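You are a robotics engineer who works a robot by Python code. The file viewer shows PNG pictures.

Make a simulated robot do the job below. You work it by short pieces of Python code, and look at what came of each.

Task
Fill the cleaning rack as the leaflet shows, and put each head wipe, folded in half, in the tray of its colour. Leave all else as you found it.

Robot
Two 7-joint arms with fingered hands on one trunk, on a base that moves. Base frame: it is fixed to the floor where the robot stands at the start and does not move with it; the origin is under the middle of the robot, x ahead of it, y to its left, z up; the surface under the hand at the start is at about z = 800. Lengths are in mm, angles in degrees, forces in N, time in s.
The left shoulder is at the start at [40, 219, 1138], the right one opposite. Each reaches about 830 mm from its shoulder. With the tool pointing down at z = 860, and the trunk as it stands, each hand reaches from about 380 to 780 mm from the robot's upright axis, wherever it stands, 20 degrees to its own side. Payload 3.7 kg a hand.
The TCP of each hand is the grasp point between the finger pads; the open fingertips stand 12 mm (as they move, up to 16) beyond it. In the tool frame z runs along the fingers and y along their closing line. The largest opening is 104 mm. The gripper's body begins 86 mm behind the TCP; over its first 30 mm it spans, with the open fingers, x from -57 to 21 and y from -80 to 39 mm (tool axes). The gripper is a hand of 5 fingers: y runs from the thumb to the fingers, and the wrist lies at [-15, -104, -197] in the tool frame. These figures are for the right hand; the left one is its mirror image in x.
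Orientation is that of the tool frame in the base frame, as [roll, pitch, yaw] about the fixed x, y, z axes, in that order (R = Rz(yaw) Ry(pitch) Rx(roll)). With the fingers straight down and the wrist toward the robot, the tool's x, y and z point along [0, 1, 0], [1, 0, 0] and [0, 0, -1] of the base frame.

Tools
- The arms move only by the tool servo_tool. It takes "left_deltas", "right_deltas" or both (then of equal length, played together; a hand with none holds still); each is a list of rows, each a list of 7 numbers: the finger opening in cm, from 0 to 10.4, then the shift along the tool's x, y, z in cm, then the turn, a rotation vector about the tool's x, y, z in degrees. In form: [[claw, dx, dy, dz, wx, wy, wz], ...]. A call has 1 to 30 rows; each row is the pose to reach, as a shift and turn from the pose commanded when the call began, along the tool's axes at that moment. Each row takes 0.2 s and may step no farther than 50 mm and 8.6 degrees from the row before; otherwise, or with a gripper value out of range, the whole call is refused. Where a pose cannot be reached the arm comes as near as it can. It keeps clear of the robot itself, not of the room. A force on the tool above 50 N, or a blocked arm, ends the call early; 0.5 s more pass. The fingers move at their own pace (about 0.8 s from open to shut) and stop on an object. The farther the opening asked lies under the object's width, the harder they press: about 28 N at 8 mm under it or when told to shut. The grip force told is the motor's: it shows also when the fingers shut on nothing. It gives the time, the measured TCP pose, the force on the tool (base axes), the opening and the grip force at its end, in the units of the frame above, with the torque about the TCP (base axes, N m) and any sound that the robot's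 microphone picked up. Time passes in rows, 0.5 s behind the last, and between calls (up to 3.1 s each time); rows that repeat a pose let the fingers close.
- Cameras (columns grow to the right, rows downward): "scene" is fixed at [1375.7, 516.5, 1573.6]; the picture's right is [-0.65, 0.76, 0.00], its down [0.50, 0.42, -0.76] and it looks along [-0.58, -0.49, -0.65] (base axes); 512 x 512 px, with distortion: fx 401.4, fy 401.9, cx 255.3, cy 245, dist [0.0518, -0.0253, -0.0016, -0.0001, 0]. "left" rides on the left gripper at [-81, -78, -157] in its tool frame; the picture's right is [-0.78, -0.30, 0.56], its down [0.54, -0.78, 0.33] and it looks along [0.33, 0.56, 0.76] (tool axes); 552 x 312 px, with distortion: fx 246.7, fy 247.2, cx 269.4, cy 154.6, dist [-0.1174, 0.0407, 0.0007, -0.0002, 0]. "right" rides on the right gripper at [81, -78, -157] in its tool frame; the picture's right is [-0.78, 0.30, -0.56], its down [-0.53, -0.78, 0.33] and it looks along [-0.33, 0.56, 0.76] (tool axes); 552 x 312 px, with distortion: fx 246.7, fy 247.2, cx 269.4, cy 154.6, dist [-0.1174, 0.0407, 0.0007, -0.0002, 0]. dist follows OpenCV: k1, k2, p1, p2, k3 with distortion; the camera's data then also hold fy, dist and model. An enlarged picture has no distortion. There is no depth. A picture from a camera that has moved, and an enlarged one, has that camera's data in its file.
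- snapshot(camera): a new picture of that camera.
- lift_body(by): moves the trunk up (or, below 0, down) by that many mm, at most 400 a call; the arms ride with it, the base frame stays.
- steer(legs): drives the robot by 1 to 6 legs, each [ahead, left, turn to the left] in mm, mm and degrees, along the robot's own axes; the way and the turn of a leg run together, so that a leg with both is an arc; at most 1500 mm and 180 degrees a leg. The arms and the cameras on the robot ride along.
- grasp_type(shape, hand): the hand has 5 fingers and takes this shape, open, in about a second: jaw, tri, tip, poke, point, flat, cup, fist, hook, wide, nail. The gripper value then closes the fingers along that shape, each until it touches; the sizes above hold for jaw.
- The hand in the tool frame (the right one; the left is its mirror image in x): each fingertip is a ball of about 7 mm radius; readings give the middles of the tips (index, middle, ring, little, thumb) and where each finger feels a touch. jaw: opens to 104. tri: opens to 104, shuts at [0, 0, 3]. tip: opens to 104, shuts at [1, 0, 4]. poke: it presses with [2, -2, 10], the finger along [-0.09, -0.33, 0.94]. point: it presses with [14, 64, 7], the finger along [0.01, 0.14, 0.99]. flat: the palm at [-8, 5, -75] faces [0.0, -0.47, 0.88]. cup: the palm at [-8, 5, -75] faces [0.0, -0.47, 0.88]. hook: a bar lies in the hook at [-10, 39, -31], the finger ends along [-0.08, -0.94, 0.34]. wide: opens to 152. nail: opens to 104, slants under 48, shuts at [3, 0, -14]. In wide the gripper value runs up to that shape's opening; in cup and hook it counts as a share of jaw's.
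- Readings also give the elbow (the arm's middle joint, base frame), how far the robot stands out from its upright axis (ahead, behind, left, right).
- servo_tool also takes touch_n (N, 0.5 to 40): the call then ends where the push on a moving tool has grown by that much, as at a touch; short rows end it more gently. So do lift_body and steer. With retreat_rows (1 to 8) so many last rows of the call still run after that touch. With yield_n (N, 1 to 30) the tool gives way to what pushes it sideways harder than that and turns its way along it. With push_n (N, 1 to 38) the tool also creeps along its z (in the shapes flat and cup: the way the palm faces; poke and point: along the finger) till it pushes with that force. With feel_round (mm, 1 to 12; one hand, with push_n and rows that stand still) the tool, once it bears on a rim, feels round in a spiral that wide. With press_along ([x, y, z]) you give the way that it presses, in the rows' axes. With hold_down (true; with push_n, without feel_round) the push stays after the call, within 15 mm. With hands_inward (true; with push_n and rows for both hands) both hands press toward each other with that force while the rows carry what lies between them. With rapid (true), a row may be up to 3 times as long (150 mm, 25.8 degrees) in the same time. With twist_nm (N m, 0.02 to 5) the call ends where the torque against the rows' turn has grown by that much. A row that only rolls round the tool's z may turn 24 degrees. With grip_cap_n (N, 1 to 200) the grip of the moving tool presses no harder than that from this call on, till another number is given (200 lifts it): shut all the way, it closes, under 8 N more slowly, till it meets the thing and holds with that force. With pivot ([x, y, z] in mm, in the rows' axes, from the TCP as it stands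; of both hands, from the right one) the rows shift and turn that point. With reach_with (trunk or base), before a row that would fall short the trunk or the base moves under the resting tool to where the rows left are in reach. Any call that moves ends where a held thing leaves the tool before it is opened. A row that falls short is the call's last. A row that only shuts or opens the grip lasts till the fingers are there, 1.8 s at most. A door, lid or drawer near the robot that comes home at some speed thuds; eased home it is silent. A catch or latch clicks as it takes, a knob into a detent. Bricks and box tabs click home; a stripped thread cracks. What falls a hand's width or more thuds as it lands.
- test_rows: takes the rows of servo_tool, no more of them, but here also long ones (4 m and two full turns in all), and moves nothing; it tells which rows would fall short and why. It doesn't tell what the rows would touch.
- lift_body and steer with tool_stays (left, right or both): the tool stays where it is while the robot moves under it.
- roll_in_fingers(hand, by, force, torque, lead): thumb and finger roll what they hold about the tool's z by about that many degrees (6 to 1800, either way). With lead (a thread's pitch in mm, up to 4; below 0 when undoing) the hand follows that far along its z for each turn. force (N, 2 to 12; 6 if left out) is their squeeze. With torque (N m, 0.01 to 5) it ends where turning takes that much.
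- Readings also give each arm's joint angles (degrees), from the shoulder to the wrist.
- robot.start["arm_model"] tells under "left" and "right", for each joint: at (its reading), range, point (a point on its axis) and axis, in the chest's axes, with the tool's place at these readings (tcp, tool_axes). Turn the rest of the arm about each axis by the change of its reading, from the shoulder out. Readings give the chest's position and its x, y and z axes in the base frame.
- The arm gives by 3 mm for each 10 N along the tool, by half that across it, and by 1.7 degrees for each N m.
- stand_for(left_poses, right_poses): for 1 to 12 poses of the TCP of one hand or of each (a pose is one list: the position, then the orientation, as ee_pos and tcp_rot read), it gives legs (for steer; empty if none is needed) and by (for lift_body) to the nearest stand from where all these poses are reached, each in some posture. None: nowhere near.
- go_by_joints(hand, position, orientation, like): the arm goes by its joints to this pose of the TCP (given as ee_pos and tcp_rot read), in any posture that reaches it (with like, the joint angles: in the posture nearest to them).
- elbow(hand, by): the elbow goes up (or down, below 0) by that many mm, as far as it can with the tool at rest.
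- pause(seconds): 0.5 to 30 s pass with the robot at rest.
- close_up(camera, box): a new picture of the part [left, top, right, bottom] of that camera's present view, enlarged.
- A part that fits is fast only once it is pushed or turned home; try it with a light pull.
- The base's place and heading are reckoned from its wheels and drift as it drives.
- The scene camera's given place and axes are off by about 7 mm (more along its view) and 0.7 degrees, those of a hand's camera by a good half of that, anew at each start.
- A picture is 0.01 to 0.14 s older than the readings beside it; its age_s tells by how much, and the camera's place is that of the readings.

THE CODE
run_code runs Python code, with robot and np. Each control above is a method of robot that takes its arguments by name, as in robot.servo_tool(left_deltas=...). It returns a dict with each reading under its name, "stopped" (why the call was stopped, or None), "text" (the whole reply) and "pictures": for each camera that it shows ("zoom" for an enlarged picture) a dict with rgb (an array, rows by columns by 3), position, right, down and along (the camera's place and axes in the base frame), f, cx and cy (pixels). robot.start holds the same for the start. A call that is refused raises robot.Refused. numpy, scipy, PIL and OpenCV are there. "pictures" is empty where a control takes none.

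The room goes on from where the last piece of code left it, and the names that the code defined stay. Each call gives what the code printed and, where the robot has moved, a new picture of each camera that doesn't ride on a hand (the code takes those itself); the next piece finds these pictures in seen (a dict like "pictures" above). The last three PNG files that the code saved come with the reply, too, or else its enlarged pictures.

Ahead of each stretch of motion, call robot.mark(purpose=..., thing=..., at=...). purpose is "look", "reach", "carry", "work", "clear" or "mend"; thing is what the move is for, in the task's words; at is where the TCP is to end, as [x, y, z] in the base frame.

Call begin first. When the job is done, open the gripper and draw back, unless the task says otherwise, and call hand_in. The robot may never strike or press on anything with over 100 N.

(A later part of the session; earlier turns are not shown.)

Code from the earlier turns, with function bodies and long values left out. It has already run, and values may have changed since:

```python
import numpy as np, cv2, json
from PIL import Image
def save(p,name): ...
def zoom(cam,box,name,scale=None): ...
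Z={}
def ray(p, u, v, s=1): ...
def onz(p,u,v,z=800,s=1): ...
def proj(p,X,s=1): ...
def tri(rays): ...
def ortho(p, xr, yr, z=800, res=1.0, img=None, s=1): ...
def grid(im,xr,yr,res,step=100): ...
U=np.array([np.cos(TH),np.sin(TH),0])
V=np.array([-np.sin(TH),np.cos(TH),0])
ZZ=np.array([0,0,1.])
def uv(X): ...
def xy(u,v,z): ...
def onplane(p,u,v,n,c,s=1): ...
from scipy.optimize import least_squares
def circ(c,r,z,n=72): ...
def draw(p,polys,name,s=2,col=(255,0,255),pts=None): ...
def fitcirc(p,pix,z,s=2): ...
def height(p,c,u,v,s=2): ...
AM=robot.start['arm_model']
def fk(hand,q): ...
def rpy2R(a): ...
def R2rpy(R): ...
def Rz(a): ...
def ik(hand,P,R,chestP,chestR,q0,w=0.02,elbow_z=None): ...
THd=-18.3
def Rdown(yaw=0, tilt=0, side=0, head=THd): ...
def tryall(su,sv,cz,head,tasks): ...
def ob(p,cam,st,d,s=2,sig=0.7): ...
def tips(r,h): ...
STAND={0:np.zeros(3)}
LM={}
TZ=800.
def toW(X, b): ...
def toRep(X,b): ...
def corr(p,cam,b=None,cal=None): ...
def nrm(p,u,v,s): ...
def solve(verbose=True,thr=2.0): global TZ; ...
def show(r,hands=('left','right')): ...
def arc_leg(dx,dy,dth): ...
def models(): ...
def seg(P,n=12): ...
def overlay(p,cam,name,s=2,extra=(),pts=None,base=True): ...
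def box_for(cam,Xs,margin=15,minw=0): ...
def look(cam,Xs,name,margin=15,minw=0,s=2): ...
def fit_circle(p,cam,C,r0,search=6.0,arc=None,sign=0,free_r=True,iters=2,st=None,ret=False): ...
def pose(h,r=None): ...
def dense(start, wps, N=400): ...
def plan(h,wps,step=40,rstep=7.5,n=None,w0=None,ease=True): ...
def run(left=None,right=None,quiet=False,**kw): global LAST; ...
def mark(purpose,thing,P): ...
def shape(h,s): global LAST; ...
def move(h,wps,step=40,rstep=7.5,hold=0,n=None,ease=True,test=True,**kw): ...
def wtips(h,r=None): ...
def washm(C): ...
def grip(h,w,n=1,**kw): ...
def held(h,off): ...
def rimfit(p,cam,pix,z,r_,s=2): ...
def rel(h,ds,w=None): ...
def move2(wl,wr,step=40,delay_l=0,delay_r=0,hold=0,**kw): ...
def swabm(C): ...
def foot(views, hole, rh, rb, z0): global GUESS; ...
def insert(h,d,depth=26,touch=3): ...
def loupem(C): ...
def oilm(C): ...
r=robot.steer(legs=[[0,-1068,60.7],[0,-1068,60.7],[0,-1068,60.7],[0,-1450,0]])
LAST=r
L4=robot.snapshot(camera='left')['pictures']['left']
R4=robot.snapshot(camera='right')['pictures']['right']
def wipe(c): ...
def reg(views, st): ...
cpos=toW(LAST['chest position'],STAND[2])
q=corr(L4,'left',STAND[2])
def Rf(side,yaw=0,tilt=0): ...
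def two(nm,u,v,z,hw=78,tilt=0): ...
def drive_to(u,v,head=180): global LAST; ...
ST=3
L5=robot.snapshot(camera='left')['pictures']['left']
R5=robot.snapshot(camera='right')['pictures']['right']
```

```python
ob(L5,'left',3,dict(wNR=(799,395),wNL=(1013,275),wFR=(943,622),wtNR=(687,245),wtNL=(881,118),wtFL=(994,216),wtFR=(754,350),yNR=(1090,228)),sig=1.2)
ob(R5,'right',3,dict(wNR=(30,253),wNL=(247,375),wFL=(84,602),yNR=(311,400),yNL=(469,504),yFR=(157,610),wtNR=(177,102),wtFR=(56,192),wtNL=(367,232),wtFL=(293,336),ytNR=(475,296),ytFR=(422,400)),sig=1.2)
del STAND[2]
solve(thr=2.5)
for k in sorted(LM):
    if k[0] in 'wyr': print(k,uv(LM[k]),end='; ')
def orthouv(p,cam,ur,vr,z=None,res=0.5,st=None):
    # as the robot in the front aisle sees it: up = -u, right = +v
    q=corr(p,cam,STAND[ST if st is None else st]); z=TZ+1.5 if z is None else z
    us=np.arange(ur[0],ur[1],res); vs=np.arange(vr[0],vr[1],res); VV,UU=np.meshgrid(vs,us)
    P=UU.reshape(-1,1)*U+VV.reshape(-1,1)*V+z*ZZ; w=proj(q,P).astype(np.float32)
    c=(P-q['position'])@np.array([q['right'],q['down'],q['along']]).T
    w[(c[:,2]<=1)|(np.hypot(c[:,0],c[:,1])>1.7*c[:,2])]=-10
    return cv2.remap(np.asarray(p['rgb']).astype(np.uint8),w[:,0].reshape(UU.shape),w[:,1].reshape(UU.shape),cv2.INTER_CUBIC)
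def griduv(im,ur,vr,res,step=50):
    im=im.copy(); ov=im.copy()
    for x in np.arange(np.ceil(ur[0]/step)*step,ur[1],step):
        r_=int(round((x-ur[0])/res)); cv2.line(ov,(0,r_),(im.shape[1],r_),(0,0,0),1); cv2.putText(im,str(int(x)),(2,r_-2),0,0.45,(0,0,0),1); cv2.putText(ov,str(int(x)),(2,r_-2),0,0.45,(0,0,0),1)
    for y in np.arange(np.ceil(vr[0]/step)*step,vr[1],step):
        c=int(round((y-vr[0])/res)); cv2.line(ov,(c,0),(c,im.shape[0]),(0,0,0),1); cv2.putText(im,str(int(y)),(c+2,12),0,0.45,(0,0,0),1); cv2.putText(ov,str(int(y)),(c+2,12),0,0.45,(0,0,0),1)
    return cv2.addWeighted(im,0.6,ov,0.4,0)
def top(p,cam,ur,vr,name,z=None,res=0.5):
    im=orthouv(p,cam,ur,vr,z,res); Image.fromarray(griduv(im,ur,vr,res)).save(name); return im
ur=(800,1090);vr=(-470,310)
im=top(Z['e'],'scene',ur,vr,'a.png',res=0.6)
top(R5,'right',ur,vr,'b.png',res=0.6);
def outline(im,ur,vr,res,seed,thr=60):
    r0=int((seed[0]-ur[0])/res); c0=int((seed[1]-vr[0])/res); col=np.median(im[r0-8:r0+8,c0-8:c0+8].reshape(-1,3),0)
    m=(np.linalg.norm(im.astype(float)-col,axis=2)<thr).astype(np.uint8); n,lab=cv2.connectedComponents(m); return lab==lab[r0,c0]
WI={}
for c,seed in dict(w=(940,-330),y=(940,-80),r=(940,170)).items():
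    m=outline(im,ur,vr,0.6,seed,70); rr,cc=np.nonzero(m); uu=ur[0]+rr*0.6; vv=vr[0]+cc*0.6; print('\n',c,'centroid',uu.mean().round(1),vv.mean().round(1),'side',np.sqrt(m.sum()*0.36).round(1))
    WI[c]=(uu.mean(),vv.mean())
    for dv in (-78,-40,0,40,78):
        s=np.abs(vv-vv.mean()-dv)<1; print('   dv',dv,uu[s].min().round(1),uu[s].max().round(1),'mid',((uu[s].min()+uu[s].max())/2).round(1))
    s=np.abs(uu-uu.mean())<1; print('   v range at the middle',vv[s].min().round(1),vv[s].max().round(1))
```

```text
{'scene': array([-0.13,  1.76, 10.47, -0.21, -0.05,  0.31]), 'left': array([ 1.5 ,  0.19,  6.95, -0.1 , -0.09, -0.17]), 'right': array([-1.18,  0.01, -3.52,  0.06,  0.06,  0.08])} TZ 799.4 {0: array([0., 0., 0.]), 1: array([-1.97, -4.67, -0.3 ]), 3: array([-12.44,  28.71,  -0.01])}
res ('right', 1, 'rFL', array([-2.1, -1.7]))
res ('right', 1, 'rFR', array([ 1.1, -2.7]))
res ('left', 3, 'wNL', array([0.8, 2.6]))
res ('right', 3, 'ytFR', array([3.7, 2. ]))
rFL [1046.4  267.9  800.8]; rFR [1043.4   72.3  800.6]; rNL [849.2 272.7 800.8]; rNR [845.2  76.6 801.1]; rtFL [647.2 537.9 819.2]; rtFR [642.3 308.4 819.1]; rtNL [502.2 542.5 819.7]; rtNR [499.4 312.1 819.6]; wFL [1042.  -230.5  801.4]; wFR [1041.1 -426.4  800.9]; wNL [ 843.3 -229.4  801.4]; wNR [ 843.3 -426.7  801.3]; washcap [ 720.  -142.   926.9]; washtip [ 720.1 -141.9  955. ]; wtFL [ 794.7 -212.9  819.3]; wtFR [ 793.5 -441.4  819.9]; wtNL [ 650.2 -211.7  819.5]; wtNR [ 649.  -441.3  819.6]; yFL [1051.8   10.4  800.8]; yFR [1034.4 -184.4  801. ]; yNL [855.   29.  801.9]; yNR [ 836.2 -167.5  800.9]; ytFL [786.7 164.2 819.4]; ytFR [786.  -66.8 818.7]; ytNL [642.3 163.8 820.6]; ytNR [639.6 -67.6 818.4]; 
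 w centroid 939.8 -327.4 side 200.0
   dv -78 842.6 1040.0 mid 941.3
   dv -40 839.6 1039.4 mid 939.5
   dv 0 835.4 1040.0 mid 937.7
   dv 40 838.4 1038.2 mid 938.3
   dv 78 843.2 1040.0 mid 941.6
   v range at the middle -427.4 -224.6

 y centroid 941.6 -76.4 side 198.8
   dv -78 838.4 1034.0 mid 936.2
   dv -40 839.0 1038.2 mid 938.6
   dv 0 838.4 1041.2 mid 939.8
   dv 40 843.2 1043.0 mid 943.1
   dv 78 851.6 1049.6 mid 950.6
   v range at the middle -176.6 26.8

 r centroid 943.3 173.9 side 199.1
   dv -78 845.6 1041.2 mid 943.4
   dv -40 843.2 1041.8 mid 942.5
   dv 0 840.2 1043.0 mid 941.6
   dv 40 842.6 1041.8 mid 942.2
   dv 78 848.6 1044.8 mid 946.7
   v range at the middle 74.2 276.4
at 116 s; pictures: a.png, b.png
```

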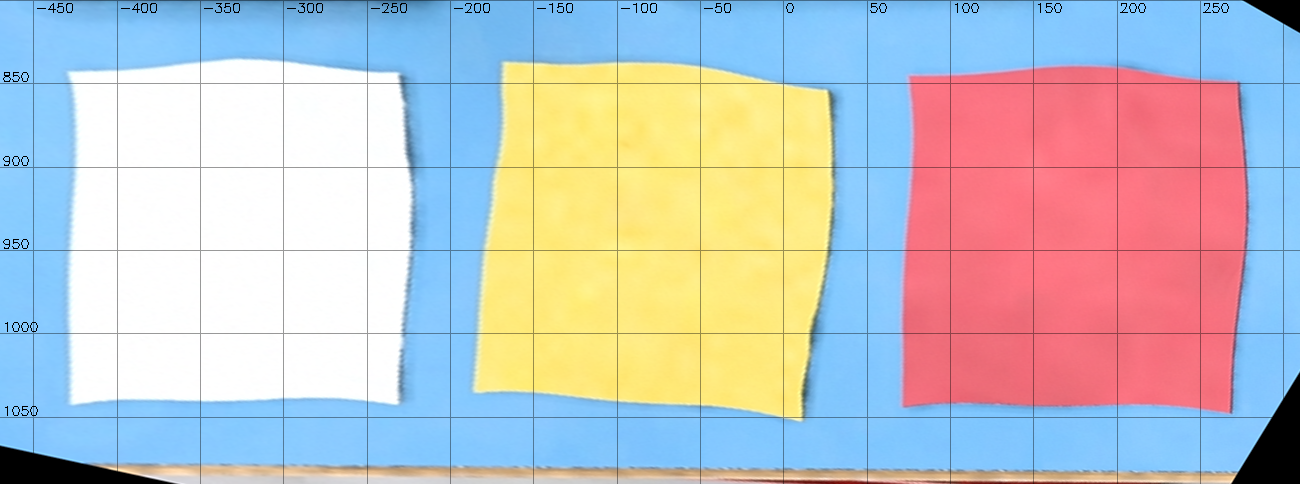

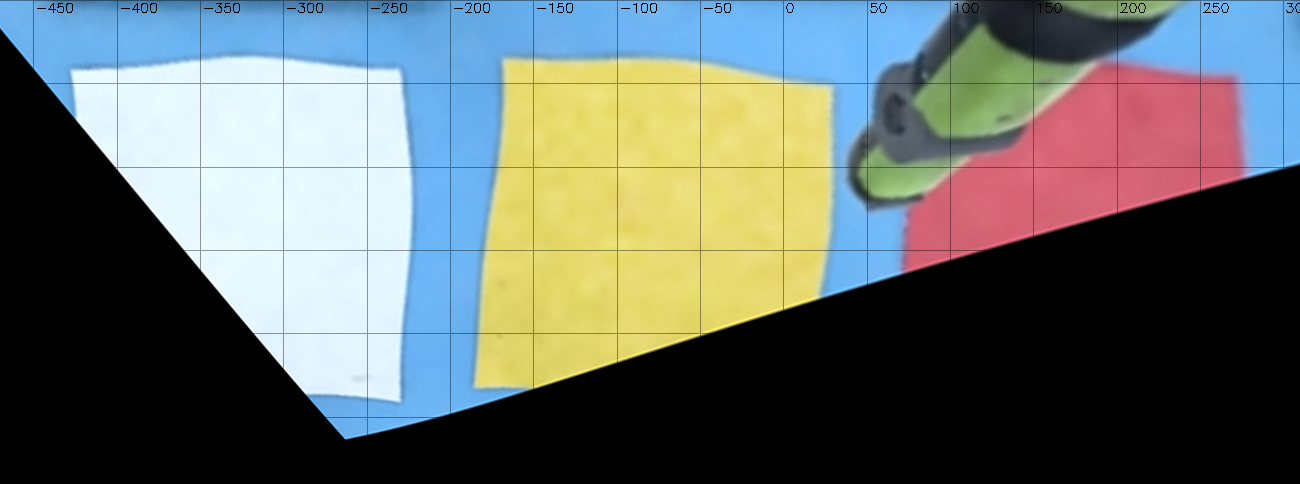

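```python
HW=78; SIDE=15
def pair(u,v,z,w,ang=0,hw=None,tilt=0,side=None):
    # two hands on a line through (u,v), turned by ang (to the robot's left)
    hw=HW if hw is None else hw; side=SIDE if side is None else side
    C=xy(u,v,z); d=Rz(ang)@V
    return (C-d*hw,Rf(-side,ang,tilt),w),(C+d*hw,Rf(side,ang,tilt),w)
def both(specs,step=40,hold=0,n=None,test=True,ease=True,**kw):
    wl=[s[0] for s in specs]; wr=[s[1] for s in specs]
    if n is None: n=max(len(plan('left',wl,step,ease=ease)),len(plan('right',wr,step,ease=ease)))
    a=plan('left',wl,step,n=n,ease=ease); b=plan('right',wr,step,n=n,ease=ease); a+=[a[-1]]*hold; b+=[b[-1]]*hold
    if test:
        t=robot.test_rows(left_deltas=a,right_deltas=b)['text']
        if test=='only': print(len(a),t); return
        if not t.startswith('every row is in reach'): print('TEST:',t); return None
    r=run(left=a,right=b,**kw)
    for h,w in (('left',wl),('right',wr)): P,R=pose(h); print('  world',h,uv(P),'err',uv(P-w[-1][0]),'tips',uv(wtips(h)[0]),uv(wtips(h)[4]))
    return r
WC=(941,-327)
both([pair(938,-327,900,44,hw=95),pair(*WC,811,40),pair(*WC,940,0),pair(785,-326,915,0),pair(672,-326,828,0)],step=48,test='only')
```

```text
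19 every row is in reach
left fingertips at the last pose, as now bent (base frame): [[470.0, -605.0, 825.0], [521.0, -644.0, 870.0], [519.0, -662.0, 875.0], [516.0, -675.0, 878.0], [581.0, -642.0, 826.0]]
right fingertips at the last pose, as now bent (base frame): [[517.0, -457.0, 826.0], [583.0, -456.0, 871.0], [592.0, -440.0, 874.0], [597.0, -428.0, 877.0], [629.0, -494.0, 826.0]]
at 118 s; pictures: scene
```

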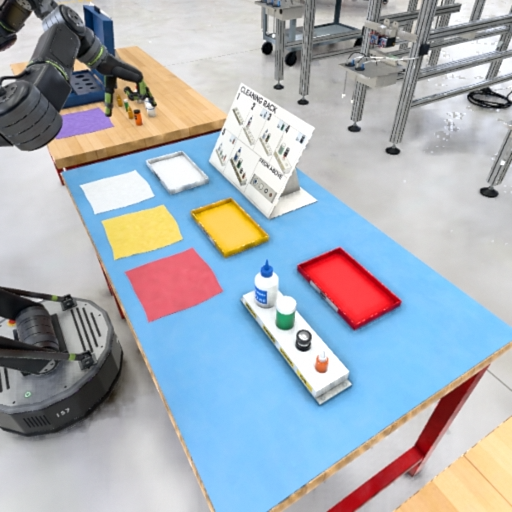

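```python
mark('reach','white head wipe',pair(*WC,811,40)[1][0])
r=both([pair(938,-327,900,46,hw=98),pair(*WC,822,40)],step=42)
print(r['left_fingertips'],r['right_fingertips'])
Z['c1']=look('scene',[xy(840,-430,800),xy(1040,-230,800),xy(1040,-430,1000),xy(1040,-230,1000)],'a.png',margin=10)
overlay(Z['c1'],'scene','a.png',extra=[wipe('w')],pts=np.vstack([wtips('left')[[0,4]],wtips('right')[[0,4]]]))
L6=robot.snapshot(camera='left')['pictures']['left']; R6=robot.snapshot(camera='right')['pictures']['right']
mid=np.array([xy(941,-427,801),xy(941,-227,801)])
overlay(L6,'left','b.png',extra=[wipe('w'),mid],pts=np.vstack([wtips('left')[[0,4]],wtips('right')[[0,4]]])); overlay(R6,'right','c.png',extra=[wipe('w'),mid],pts=np.vstack([wtips('left')[[0,4]],wtips('right')[[0,4]]]));
```

```text
t 122.0 stopped None
left uv [ 962.4 -427.4  821.9] rot [180.0, 15.1, -108.2] F [0.2, 0.2, 0.7] w 40.2 g 0.0 elb [1172.1 -765.  1044.9] q [44.6, 46.7, -78.9, 120.4, 17.7, -63.9, 86.8]
right uv [ 963.6 -270.4  822. ] rot [-179.9, -14.9, -108.0] F [-0.7, 0.2, 0.2] w 39.6 g 0.1 elb [1104.    69.9 1097.8] q [66.6, 38.7, -104.7, 118.2, -162.0, 63.5, -73.6]
  > left joints allow a turn about the tool's z of: [50.0, -100.0]
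  > right joints allow a turn about the tool's z of: [330.0, -110.0]
  world left [ 941.4 -404.1  821.9] err [ 0.4  0.9 -0.1] tips [ 914.8 -402.5  818.4] [ 969.6 -403.1  818.9]
  world right [ 942.7 -247.1  822. ] err [1.7 1.9 0. ] tips [ 915.1 -247.7  817.9] [ 970.6 -248.2  819.3]
[[-0.7, 26.6, 3.8], [8.0, -3.0, -46.4], [24.3, -6.6, -55.1], [36.1, -7.5, -62.2], [-0.2, -28.2, 3.2]] [[-0.6, 27.6, 4.0], [-8.3, -3.4, -46.8], [-23.9, -7.1, -55.9], [-36.0, -7.7, -61.1], [0.5, -27.9, 3.0]]
at 122 s; pictures: scene, a.png, b.png, c.png
```

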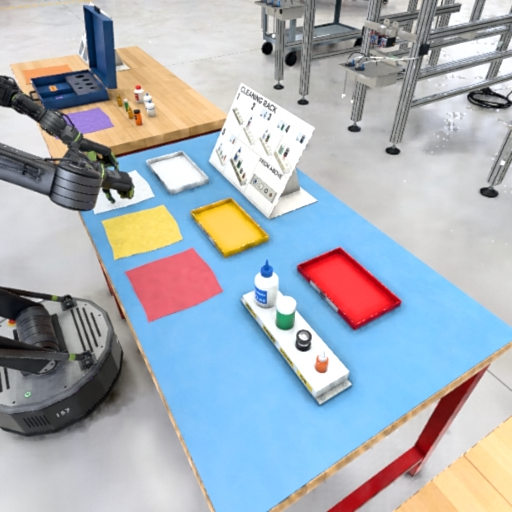

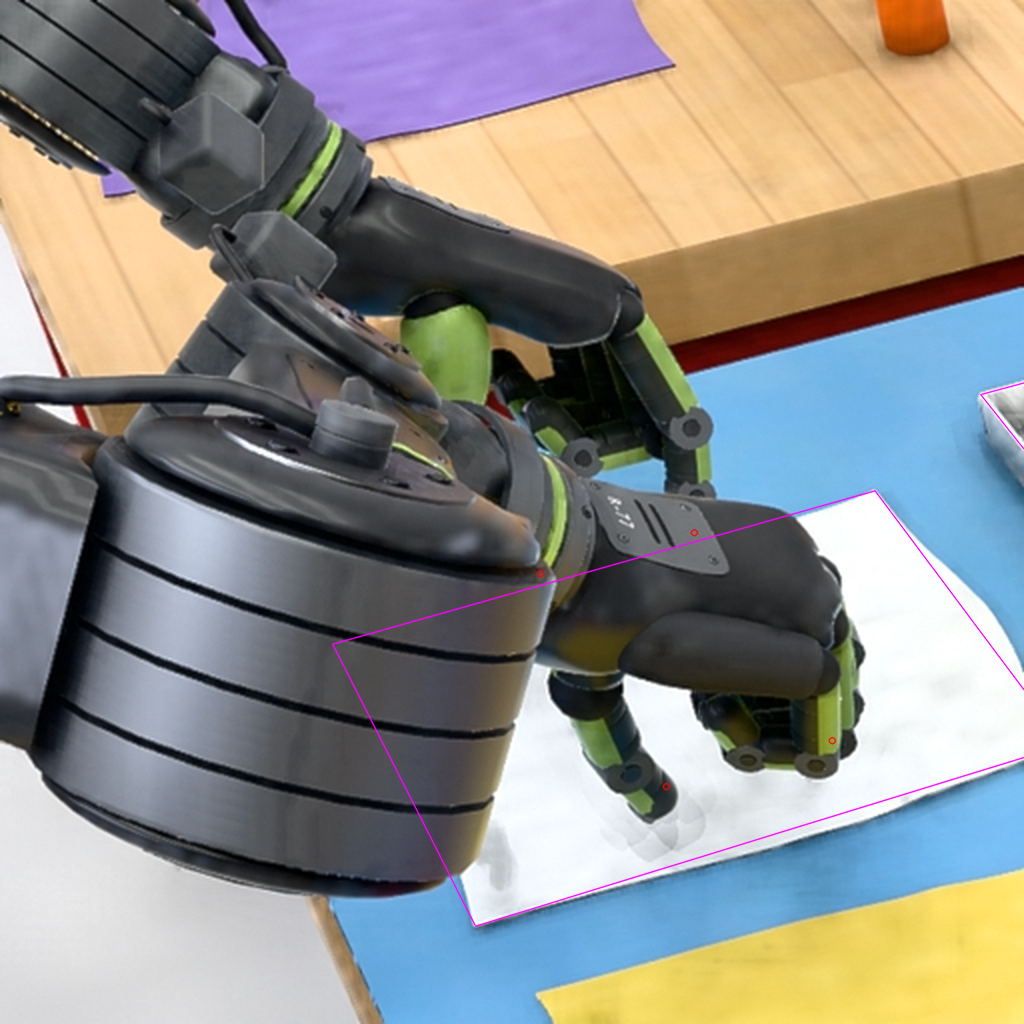

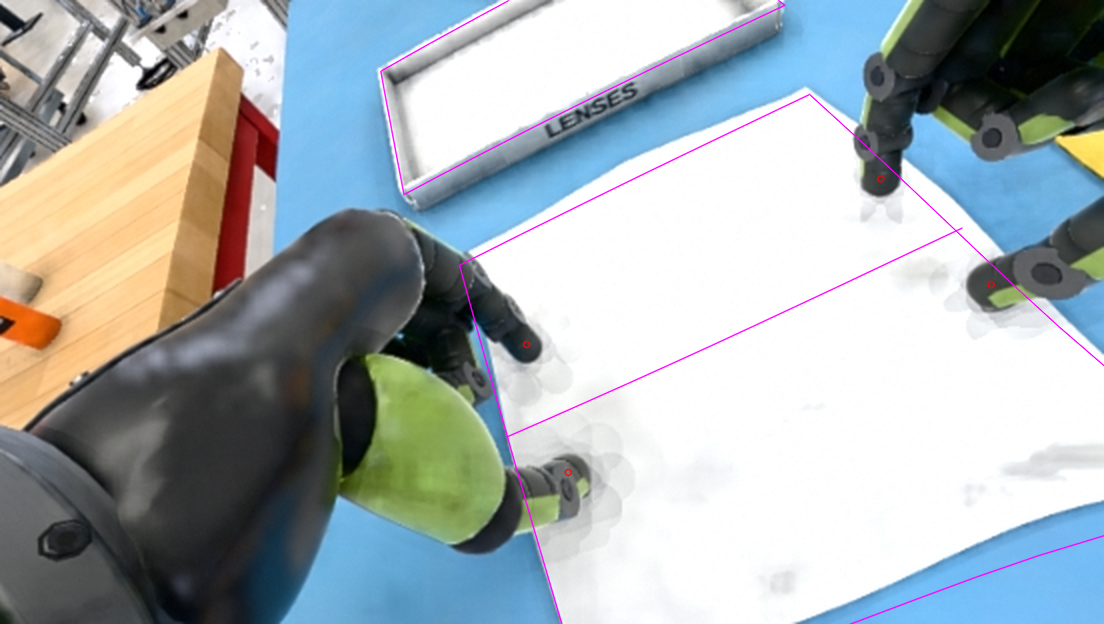

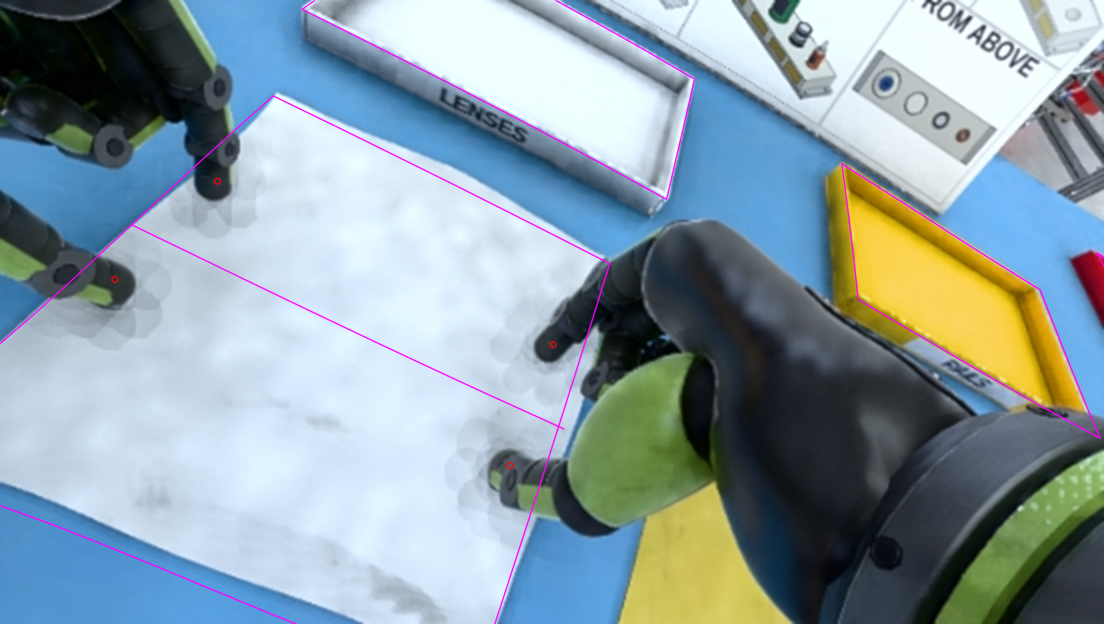

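```python
ur=(800,1090);vr=(-470,-180)
a=griduv(orthouv(L6,'left',ur,vr),ur,vr,0.5,20); b=griduv(orthouv(R6,'right',ur,vr),ur,vr,0.5,20)
Image.fromarray(np.hstack([a,b])).save('a.png')
```

```text
at 122 s; pictures: a.png
```

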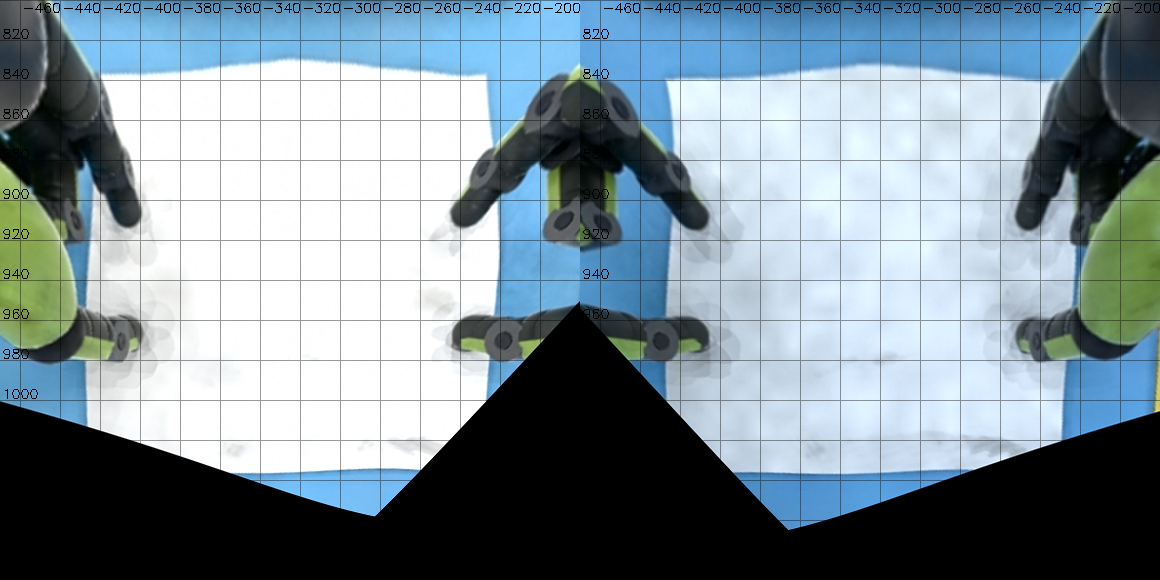

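```python
WC=(937.5,-326)
r=both([pair(*WC,813.5,40)],step=10,n=2,ease=False)
mark('work','white head wipe',pair(*WC,811,40)[1][0])
still=lambda w,n:[[w/10,0,0,0,0,0,0]]*n
r=run(left=still(40,4),right=still(40,4),push_n=5)
for h in('left','right'): print(h,uv(pose(h)[0]),'tips',uv(wtips(h)[0]),uv(wtips(h)[4]))
```

```text
t 122.9 stopped None
left uv [ 960.  -427.9  814.5] rot [-179.9, 15.0, -108.3] F [0.3, -0.1, -0.3] w 40.2 g 0.0 elb [1174.4 -763.1 1040.6] q [44.1, 46.2, -79.0, 118.8, 17.1, -62.7, 86.6]
right uv [ 956.8 -271.8  814. ] rot [-179.8, -14.8, -108.5] F [0.8, -0.4, 0.7] w 39.6 g 0.1 elb [1102.2   69.2 1094.1] q [65.9, 37.9, -104.7, 116.2, -162.4, 62.7, -73.4]
  > left joints allow a turn about the tool's z of: [50.0, -110.0]
  > right joints allow a turn about the tool's z of: [340.0, -110.0]
  world left [ 939.1 -404.6  814.5] err [ 1.6 -0.6  1. ] tips [ 912.5 -402.9  811. ] [ 967.3 -403.6  811.5]
  world right [ 935.9 -248.5  814. ] err [-1.6 -0.5  0.5] tips [ 908.3 -248.9  809.9] [ 963.8 -249.8  811.3]
t 124.2 stopped None
left uv [ 958.6 -427.2  812.3] rot [-179.8, 15.1, -108.3] F [0.5, -0.8, 5.0] w 40.6 g 0.0 elb [1172.2 -761.6 1037.3] q [44.0, 45.8, -79.0, 118.1, 17.2, -62.3, 86.4]
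right uv [ 957.2 -273.2  812.2] rot [-179.7, -14.8, -108.5] F [1.4, 0.8, 4.8] w 41.2 g 0.0 elb [1105.    68.2 1092.8] q [65.8, 37.6, -104.6, 115.7, -162.2, 62.4, -73.6]
  > left_mean force: [-0.12, -0.85, 4.03]
  > left_touch: [-, -, -, -, [5.6, -29.8, 10.7]]
  > right_mean force: [1.23, 1.06, 4.71]
  > right_touch: [-, -, -, -, [-5.6, -30.6, 10.5]]
  > left joints allow a turn about the tool's z of: [50.0, -110.0]
  > right joints allow a turn about the tool's z of: [340.0, -110.0]
left [ 937.7 -403.9  812.3] tips [ 911.1 -402.2  808.7] [ 965.9 -402.9  809.4]
right [ 936.3 -249.9  812.2] tips [ 908.7 -250.3  808. ] [ 964.8 -249.7  809. ]
at 124 s; pictures: scene
```

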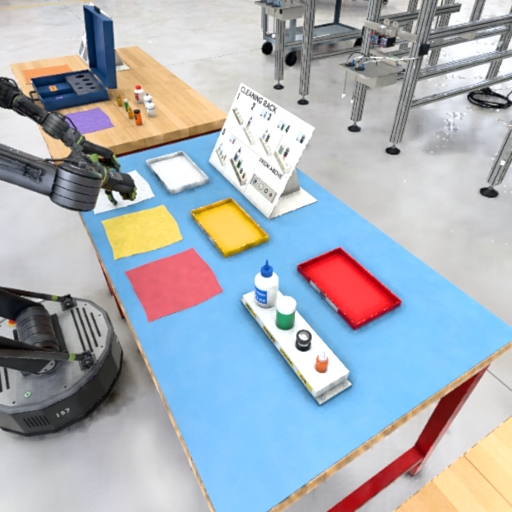

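```python
rows=[[4.0,0,0,0,1.0,0,0]]+[[4.0,0,0,0,2.0,0,0]]*3
r=run(left=rows,right=rows,push_n=6)
for h in('left','right'): print(h,uv(pose(h)[0]),'tips',uv(wtips(h)[0]),uv(wtips(h)[4]),r[h+'_wrist_torque'])
```

```text
t 125.5 stopped None
left uv [ 957.9 -426.7  812.7] rot [-178.6, 14.9, -108.5] F [-0.3, -0.3, 6.5] w 39.3 g 0.1 elb [1170.  -760.  1043.6] q [45.0, 45.6, -79.0, 117.5, 19.9, -62.5, 84.8]
right uv [ 956.  -273.2  812. ] rot [-178.9, -15.1, -108.1] F [0.6, 1.0, 5.2] w 39.4 g 0.0 elb [1103.6   71.1 1094.9] q [66.4, 37.8, -104.6, 115.1, -160.5, 61.1, -74.6]
  > left_mean force: [-0.22, -0.59, 5.93]
  > left_touch: [[4.1, 28.3, 11.4], -, -, -, -]
  > right_mean force: [0.36, 1.15, 6.19]
  > right_touch: [[-4.5, 27.9, 11.1], -, -, -, -]
  > left joints allow a turn about the tool's z of: [50.0, -110.0]
  > right joints allow a turn about the tool's z of: [340.0, -110.0]
left [ 937.  -403.4  812.7] tips [ 910.6 -401.5  808.1] [ 965.2 -402.7  810.3] [0.03, 0.18, -0.01]
right [ 935.1 -249.9  812. ] tips [ 909.4 -251.6  808. ] [ 962.8 -251.1  810.5] [0.05, 0.13, -0.02]
at 125 s; pictures: scene
```

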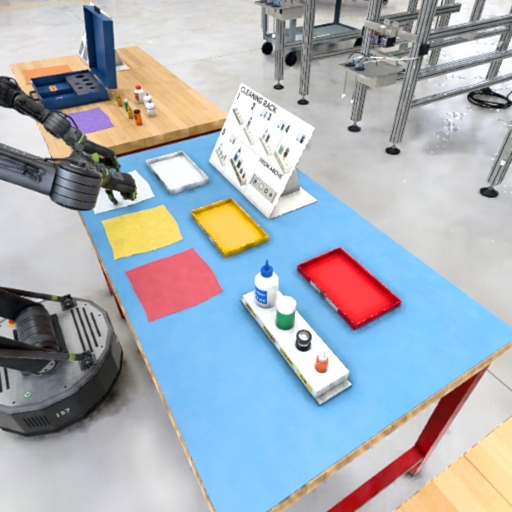

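```python
rows=[[4.0,0,0,0,-1.0,0,0]]*4
r=run(left=rows,right=rows,push_n=9)
for h in('left','right'): print(h,uv(pose(h)[0]),'tips',uv(wtips(h)[0]),uv(wtips(h)[4]),r[h+'_wrist_torque'])
```

```text
t 126.6 stopped None
left uv [ 957.8 -426.2  812.2] rot [-179.7, 14.9, -108.4] F [0.5, -1.1, 8.7] w 38.9 g 0.1 elb [1171.5 -762.8 1040.5] q [44.2, 45.5, -78.9, 117.7, 17.8, -62.4, 85.8]
right uv [ 957.1 -271.7  812.7] rot [-179.7, -15.1, -108.5] F [1.2, 1.3, 7.7] w 40.6 g 0.0 elb [1102.3   68.7 1094.7] q [65.8, 37.6, -104.5, 115.3, -161.9, 61.9, -73.7]
  > left_mean force: [0.09, -1.09, 8.36]
  > left_touch: [[6.5, 27.0, 11.4], -, -, -, -]
  > right_mean force: [1.54, 1.83, 8.36]
  > right_touch: [[-5.3, 27.6, 10.8], -, -, -, [-5.1, -30.3, 10.8]]
  > left joints allow a turn about the tool's z of: [50.0, -110.0]
  > right joints allow a turn about the tool's z of: [340.0, -110.0]
left [ 936.8 -402.9  812.2] tips [ 910.3 -401.2  808.1] [ 965.  -402.   809.3] [0.04, 0.24, 0.04]
right [ 936.2 -248.4  812.7] tips [ 909.3 -248.8  808.4] [ 963.8 -249.9  810.8] [0.05, 0.06, -0.02]
at 127 s; pictures: scene
```

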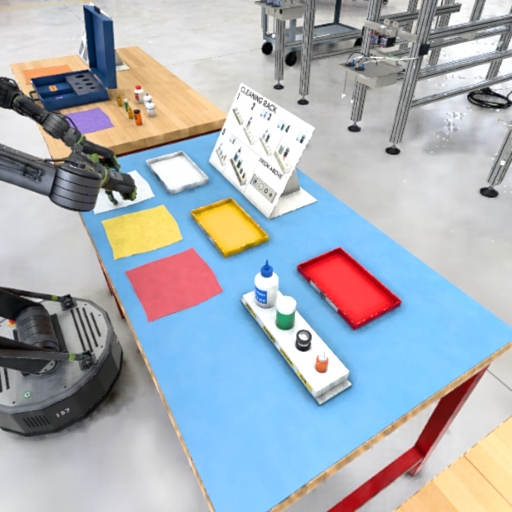

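```python
ws=[4.0,3.2,2.2,1.2,0.4,0,0,0]
r=run(left=[[w,0,0,0,-0.45,0,0] for w in ws],right=[[w,0,0,0,-0.1,0,0] for w in ws],push_n=9)
for h in('left','right'): print(h,uv(pose(h)[0]),'tips',uv(wtips(h)[0]),uv(wtips(h)[4]),r[h+'_wrist_torque'])
def handpics(extra=(),names=('b.png','c.png'),base=False):
    global LP,RP
    LP=robot.snapshot(camera='left')['pictures']['left']; RP=robot.snapshot(camera='right')['pictures']['right']
    overlay(LP,'left',names[0],extra=extra,base=base); overlay(RP,'right',names[1],extra=extra,base=base)
Z['c1']=look('scene',[xy(840,-430,800),xy(1040,-230,800),xy(1040,-430,860),xy(840,-230,800)],'a.png',margin=10)
handpics([wipe('w')])
```

```text
t 129.3 stopped None
left uv [ 960.2 -426.9  809.9] rot [-179.6, 14.9, -108.3] F [0.7, -3.3, 9.8] w 5.8 g 28.0 elb [1171.2 -760.6 1037.8] q [44.0, 45.3, -78.9, 117.4, 17.7, -62.4, 85.7]
right uv [ 956.4 -275.1  809.4] rot [-179.5, -15.3, -108.3] F [-0.6, -0.7, 9.4] w 6.6 g 27.9 elb [1102.6   65.2 1090.9] q [65.6, 37.4, -104.5, 114.9, -161.9, 61.4, -73.8]
  > left_mean force: [-0.35, -2.15, 8.53]
  > left_touch: [-, -, -, -, [5.0, -8.9, 9.3]]
  > right_mean force: [0.22, 0.01, 8.18]
  > right_touch: [-, -, -, -, [-5.4, -6.7, 9.8]]
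  > left joints allow a turn about the tool's z of: [50.0, -110.0]
  > right joints allow a turn about the tool's z of: [340.0, -110.0]
left [ 939.2 -403.6  809.9] tips [ 935.  -400.7  808.9] [ 946.8 -402.   809.2] [-0.05, -0.08, -0.03]
right [ 935.4 -251.8  809.4] tips [ 929.4 -253.8  807.6] [ 942.5 -253.5  808.8] [-0.02, -0.04, 0.01]
at 132 s; pictures: scene, a.png, b.png, c.png
```

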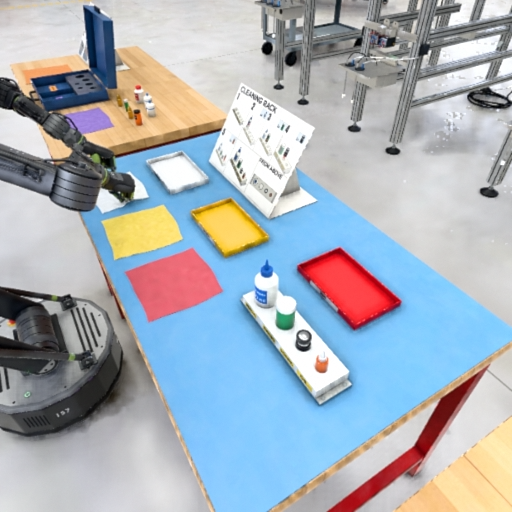

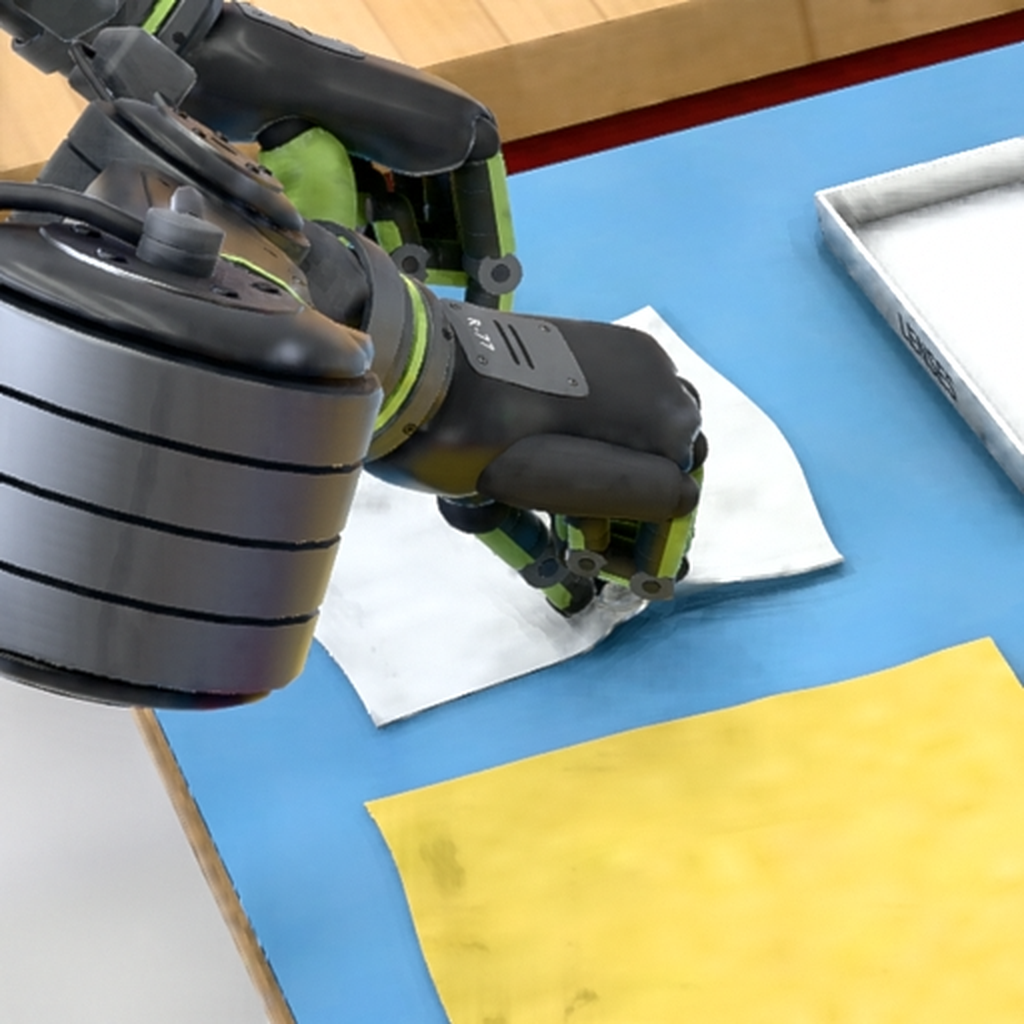

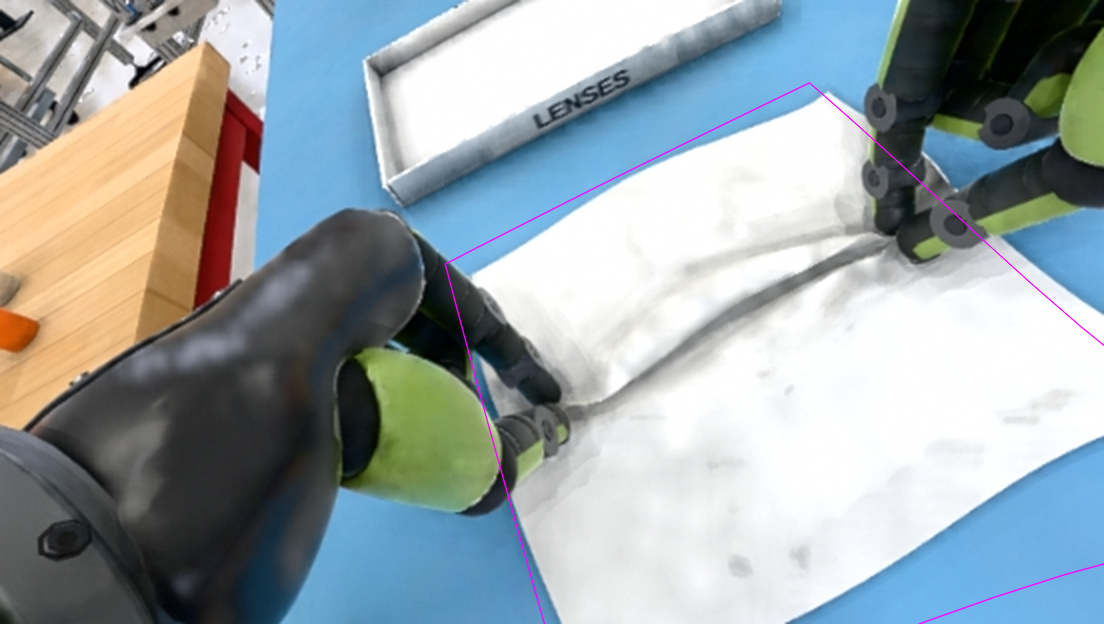

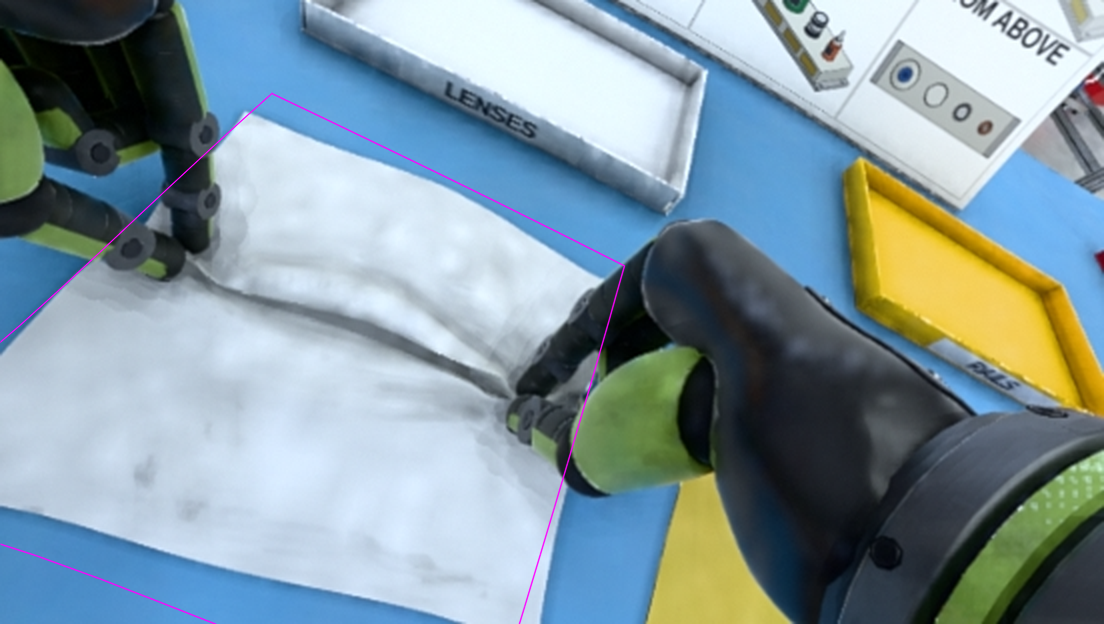

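```python
r=both([pair(937.5,-327,850,0,tilt=-0.5)],step=14)
Z['c1']=look('scene',[xy(840,-430,800),xy(1040,-230,800),xy(1040,-430,860),xy(840,-230,800)],'a.png',margin=10)
handpics([wipe('w')])
```

```text
t 134.3 stopped stopped in row 5 (right hand): the held thing left the tool; the commanded pose is now the measured one
left uv [ 960.3 -429.5  845.4] rot [-179.3, 14.9, -108.3] F [-1.0, -0.6, -0.1] w 1.7 g 13.0 elb [1167.4 -765.9 1054.1] q [46.8, 47.0, -76.6, 122.4, 22.4, -66.9, 84.4]
right uv [ 959.8 -270.7  845.2] rot [-179.1, -15.0, -108.4] F [-0.4, 0.5, 0.2] w 0.6 g 18.2 elb [1100.2   76.4 1111.3] q [69.4, 39.4, -102.9, 120.3, -157.0, 65.1, -75.3]
  > left joints allow a turn about the tool's z of: [50.0, -100.0]
  > right joints allow a turn about the tool's z of: [330.0, -100.0]
  > stopped in row 5 (right hand): the held thing left the tool; the commanded pose is now the measured one
  world left [ 939.4 -406.2  845.4] err [ 1.9 -1.2 -4.6] tips [ 935.4 -398.1  845.3] [ 948.  -402.7  842.7]
  world right [ 938.9 -247.4  845.2] err [ 1.4  1.6 -4.8] tips [ 935.1 -250.   842.5] [ 943.9 -247.4  843. ]
at 134 s; pictures: scene, a.png, b.png, c.png
```

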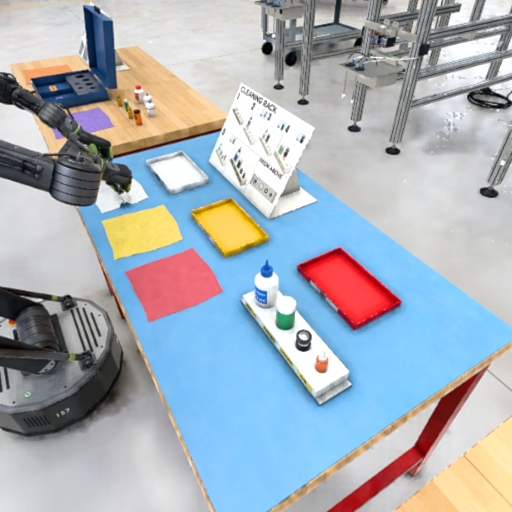

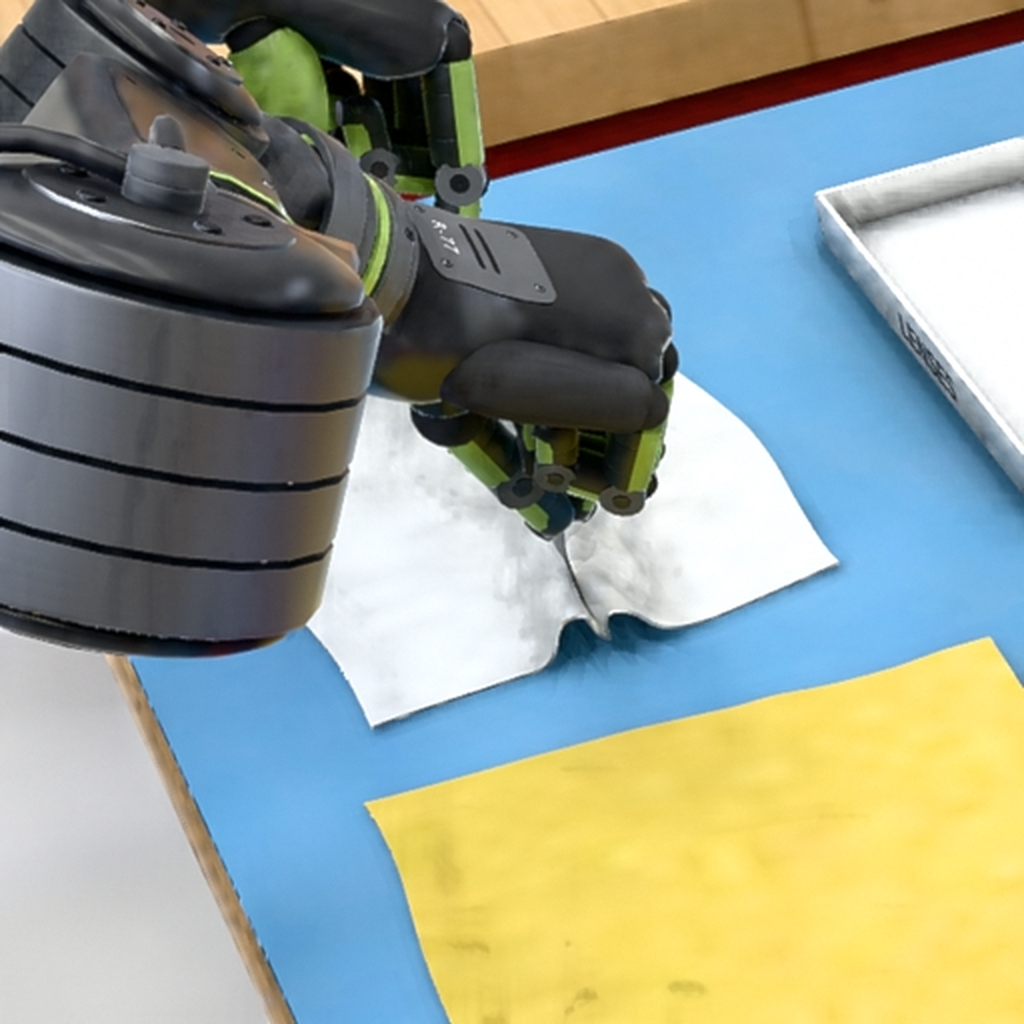

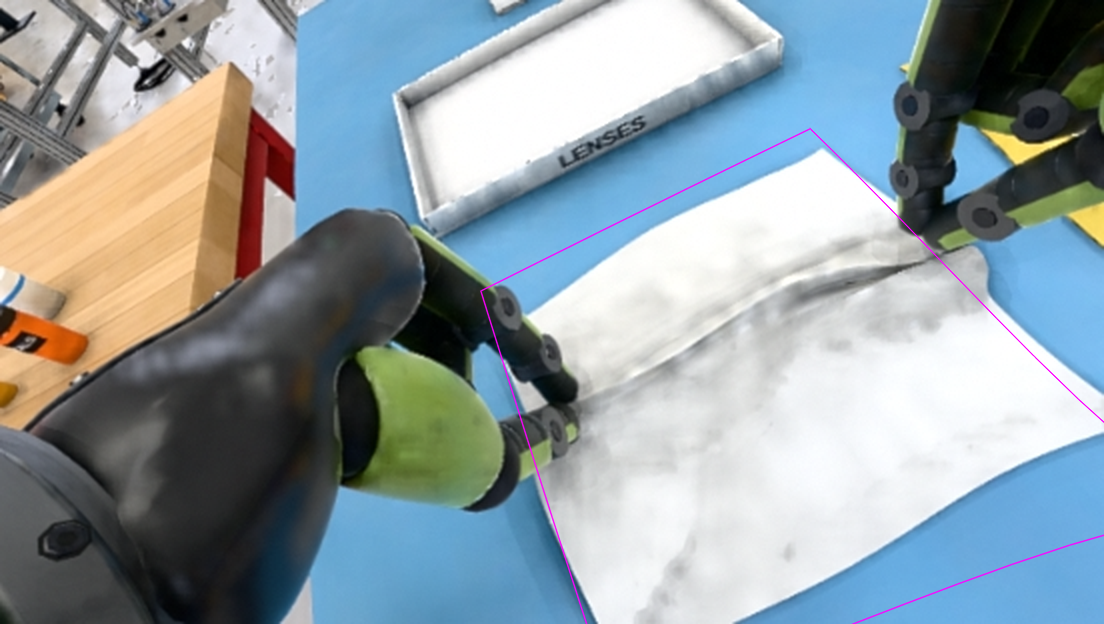

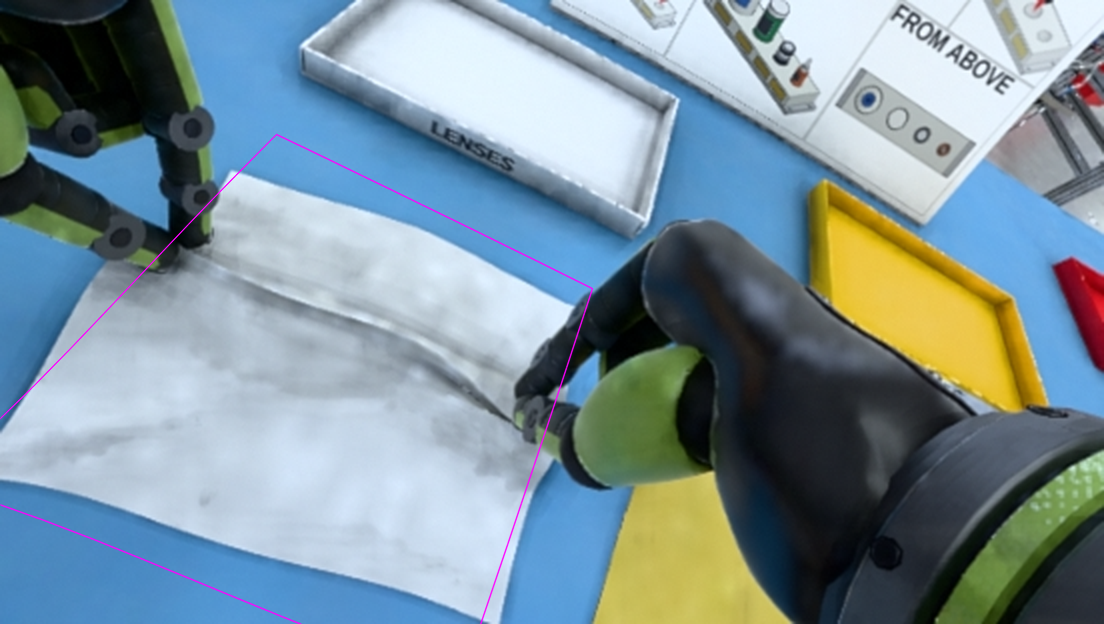

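```python
print(LAST['left_fingertips'],LAST['right_fingertips'])
Pl,Pr=pose('left')[0],pose('right')[0]
Z['q1']=look('right',[Pl,Pl-ZZ*45],'a.png',margin=35)
Z['q2']=look('left',[Pr,Pr-ZZ*45],'b.png',margin=35)
Z['q3']=look('left',[Pl,Pl-ZZ*45],'c.png',margin=35)
```

```text
[[-7.8, 4.0, 2.1], [8.0, -1.8, -58.6], [24.8, -4.0, -66.1], [37.0, -5.9, -71.2], [-2.7, -8.6, 3.6]] [[1.8, 3.9, 3.2], [-8.7, -3.6, -59.2], [-24.9, -4.0, -66.3], [-37.1, -4.7, -71.1], [-0.6, -4.9, 2.2]]
at 134 s; pictures: a.png, b.png, c.png
```

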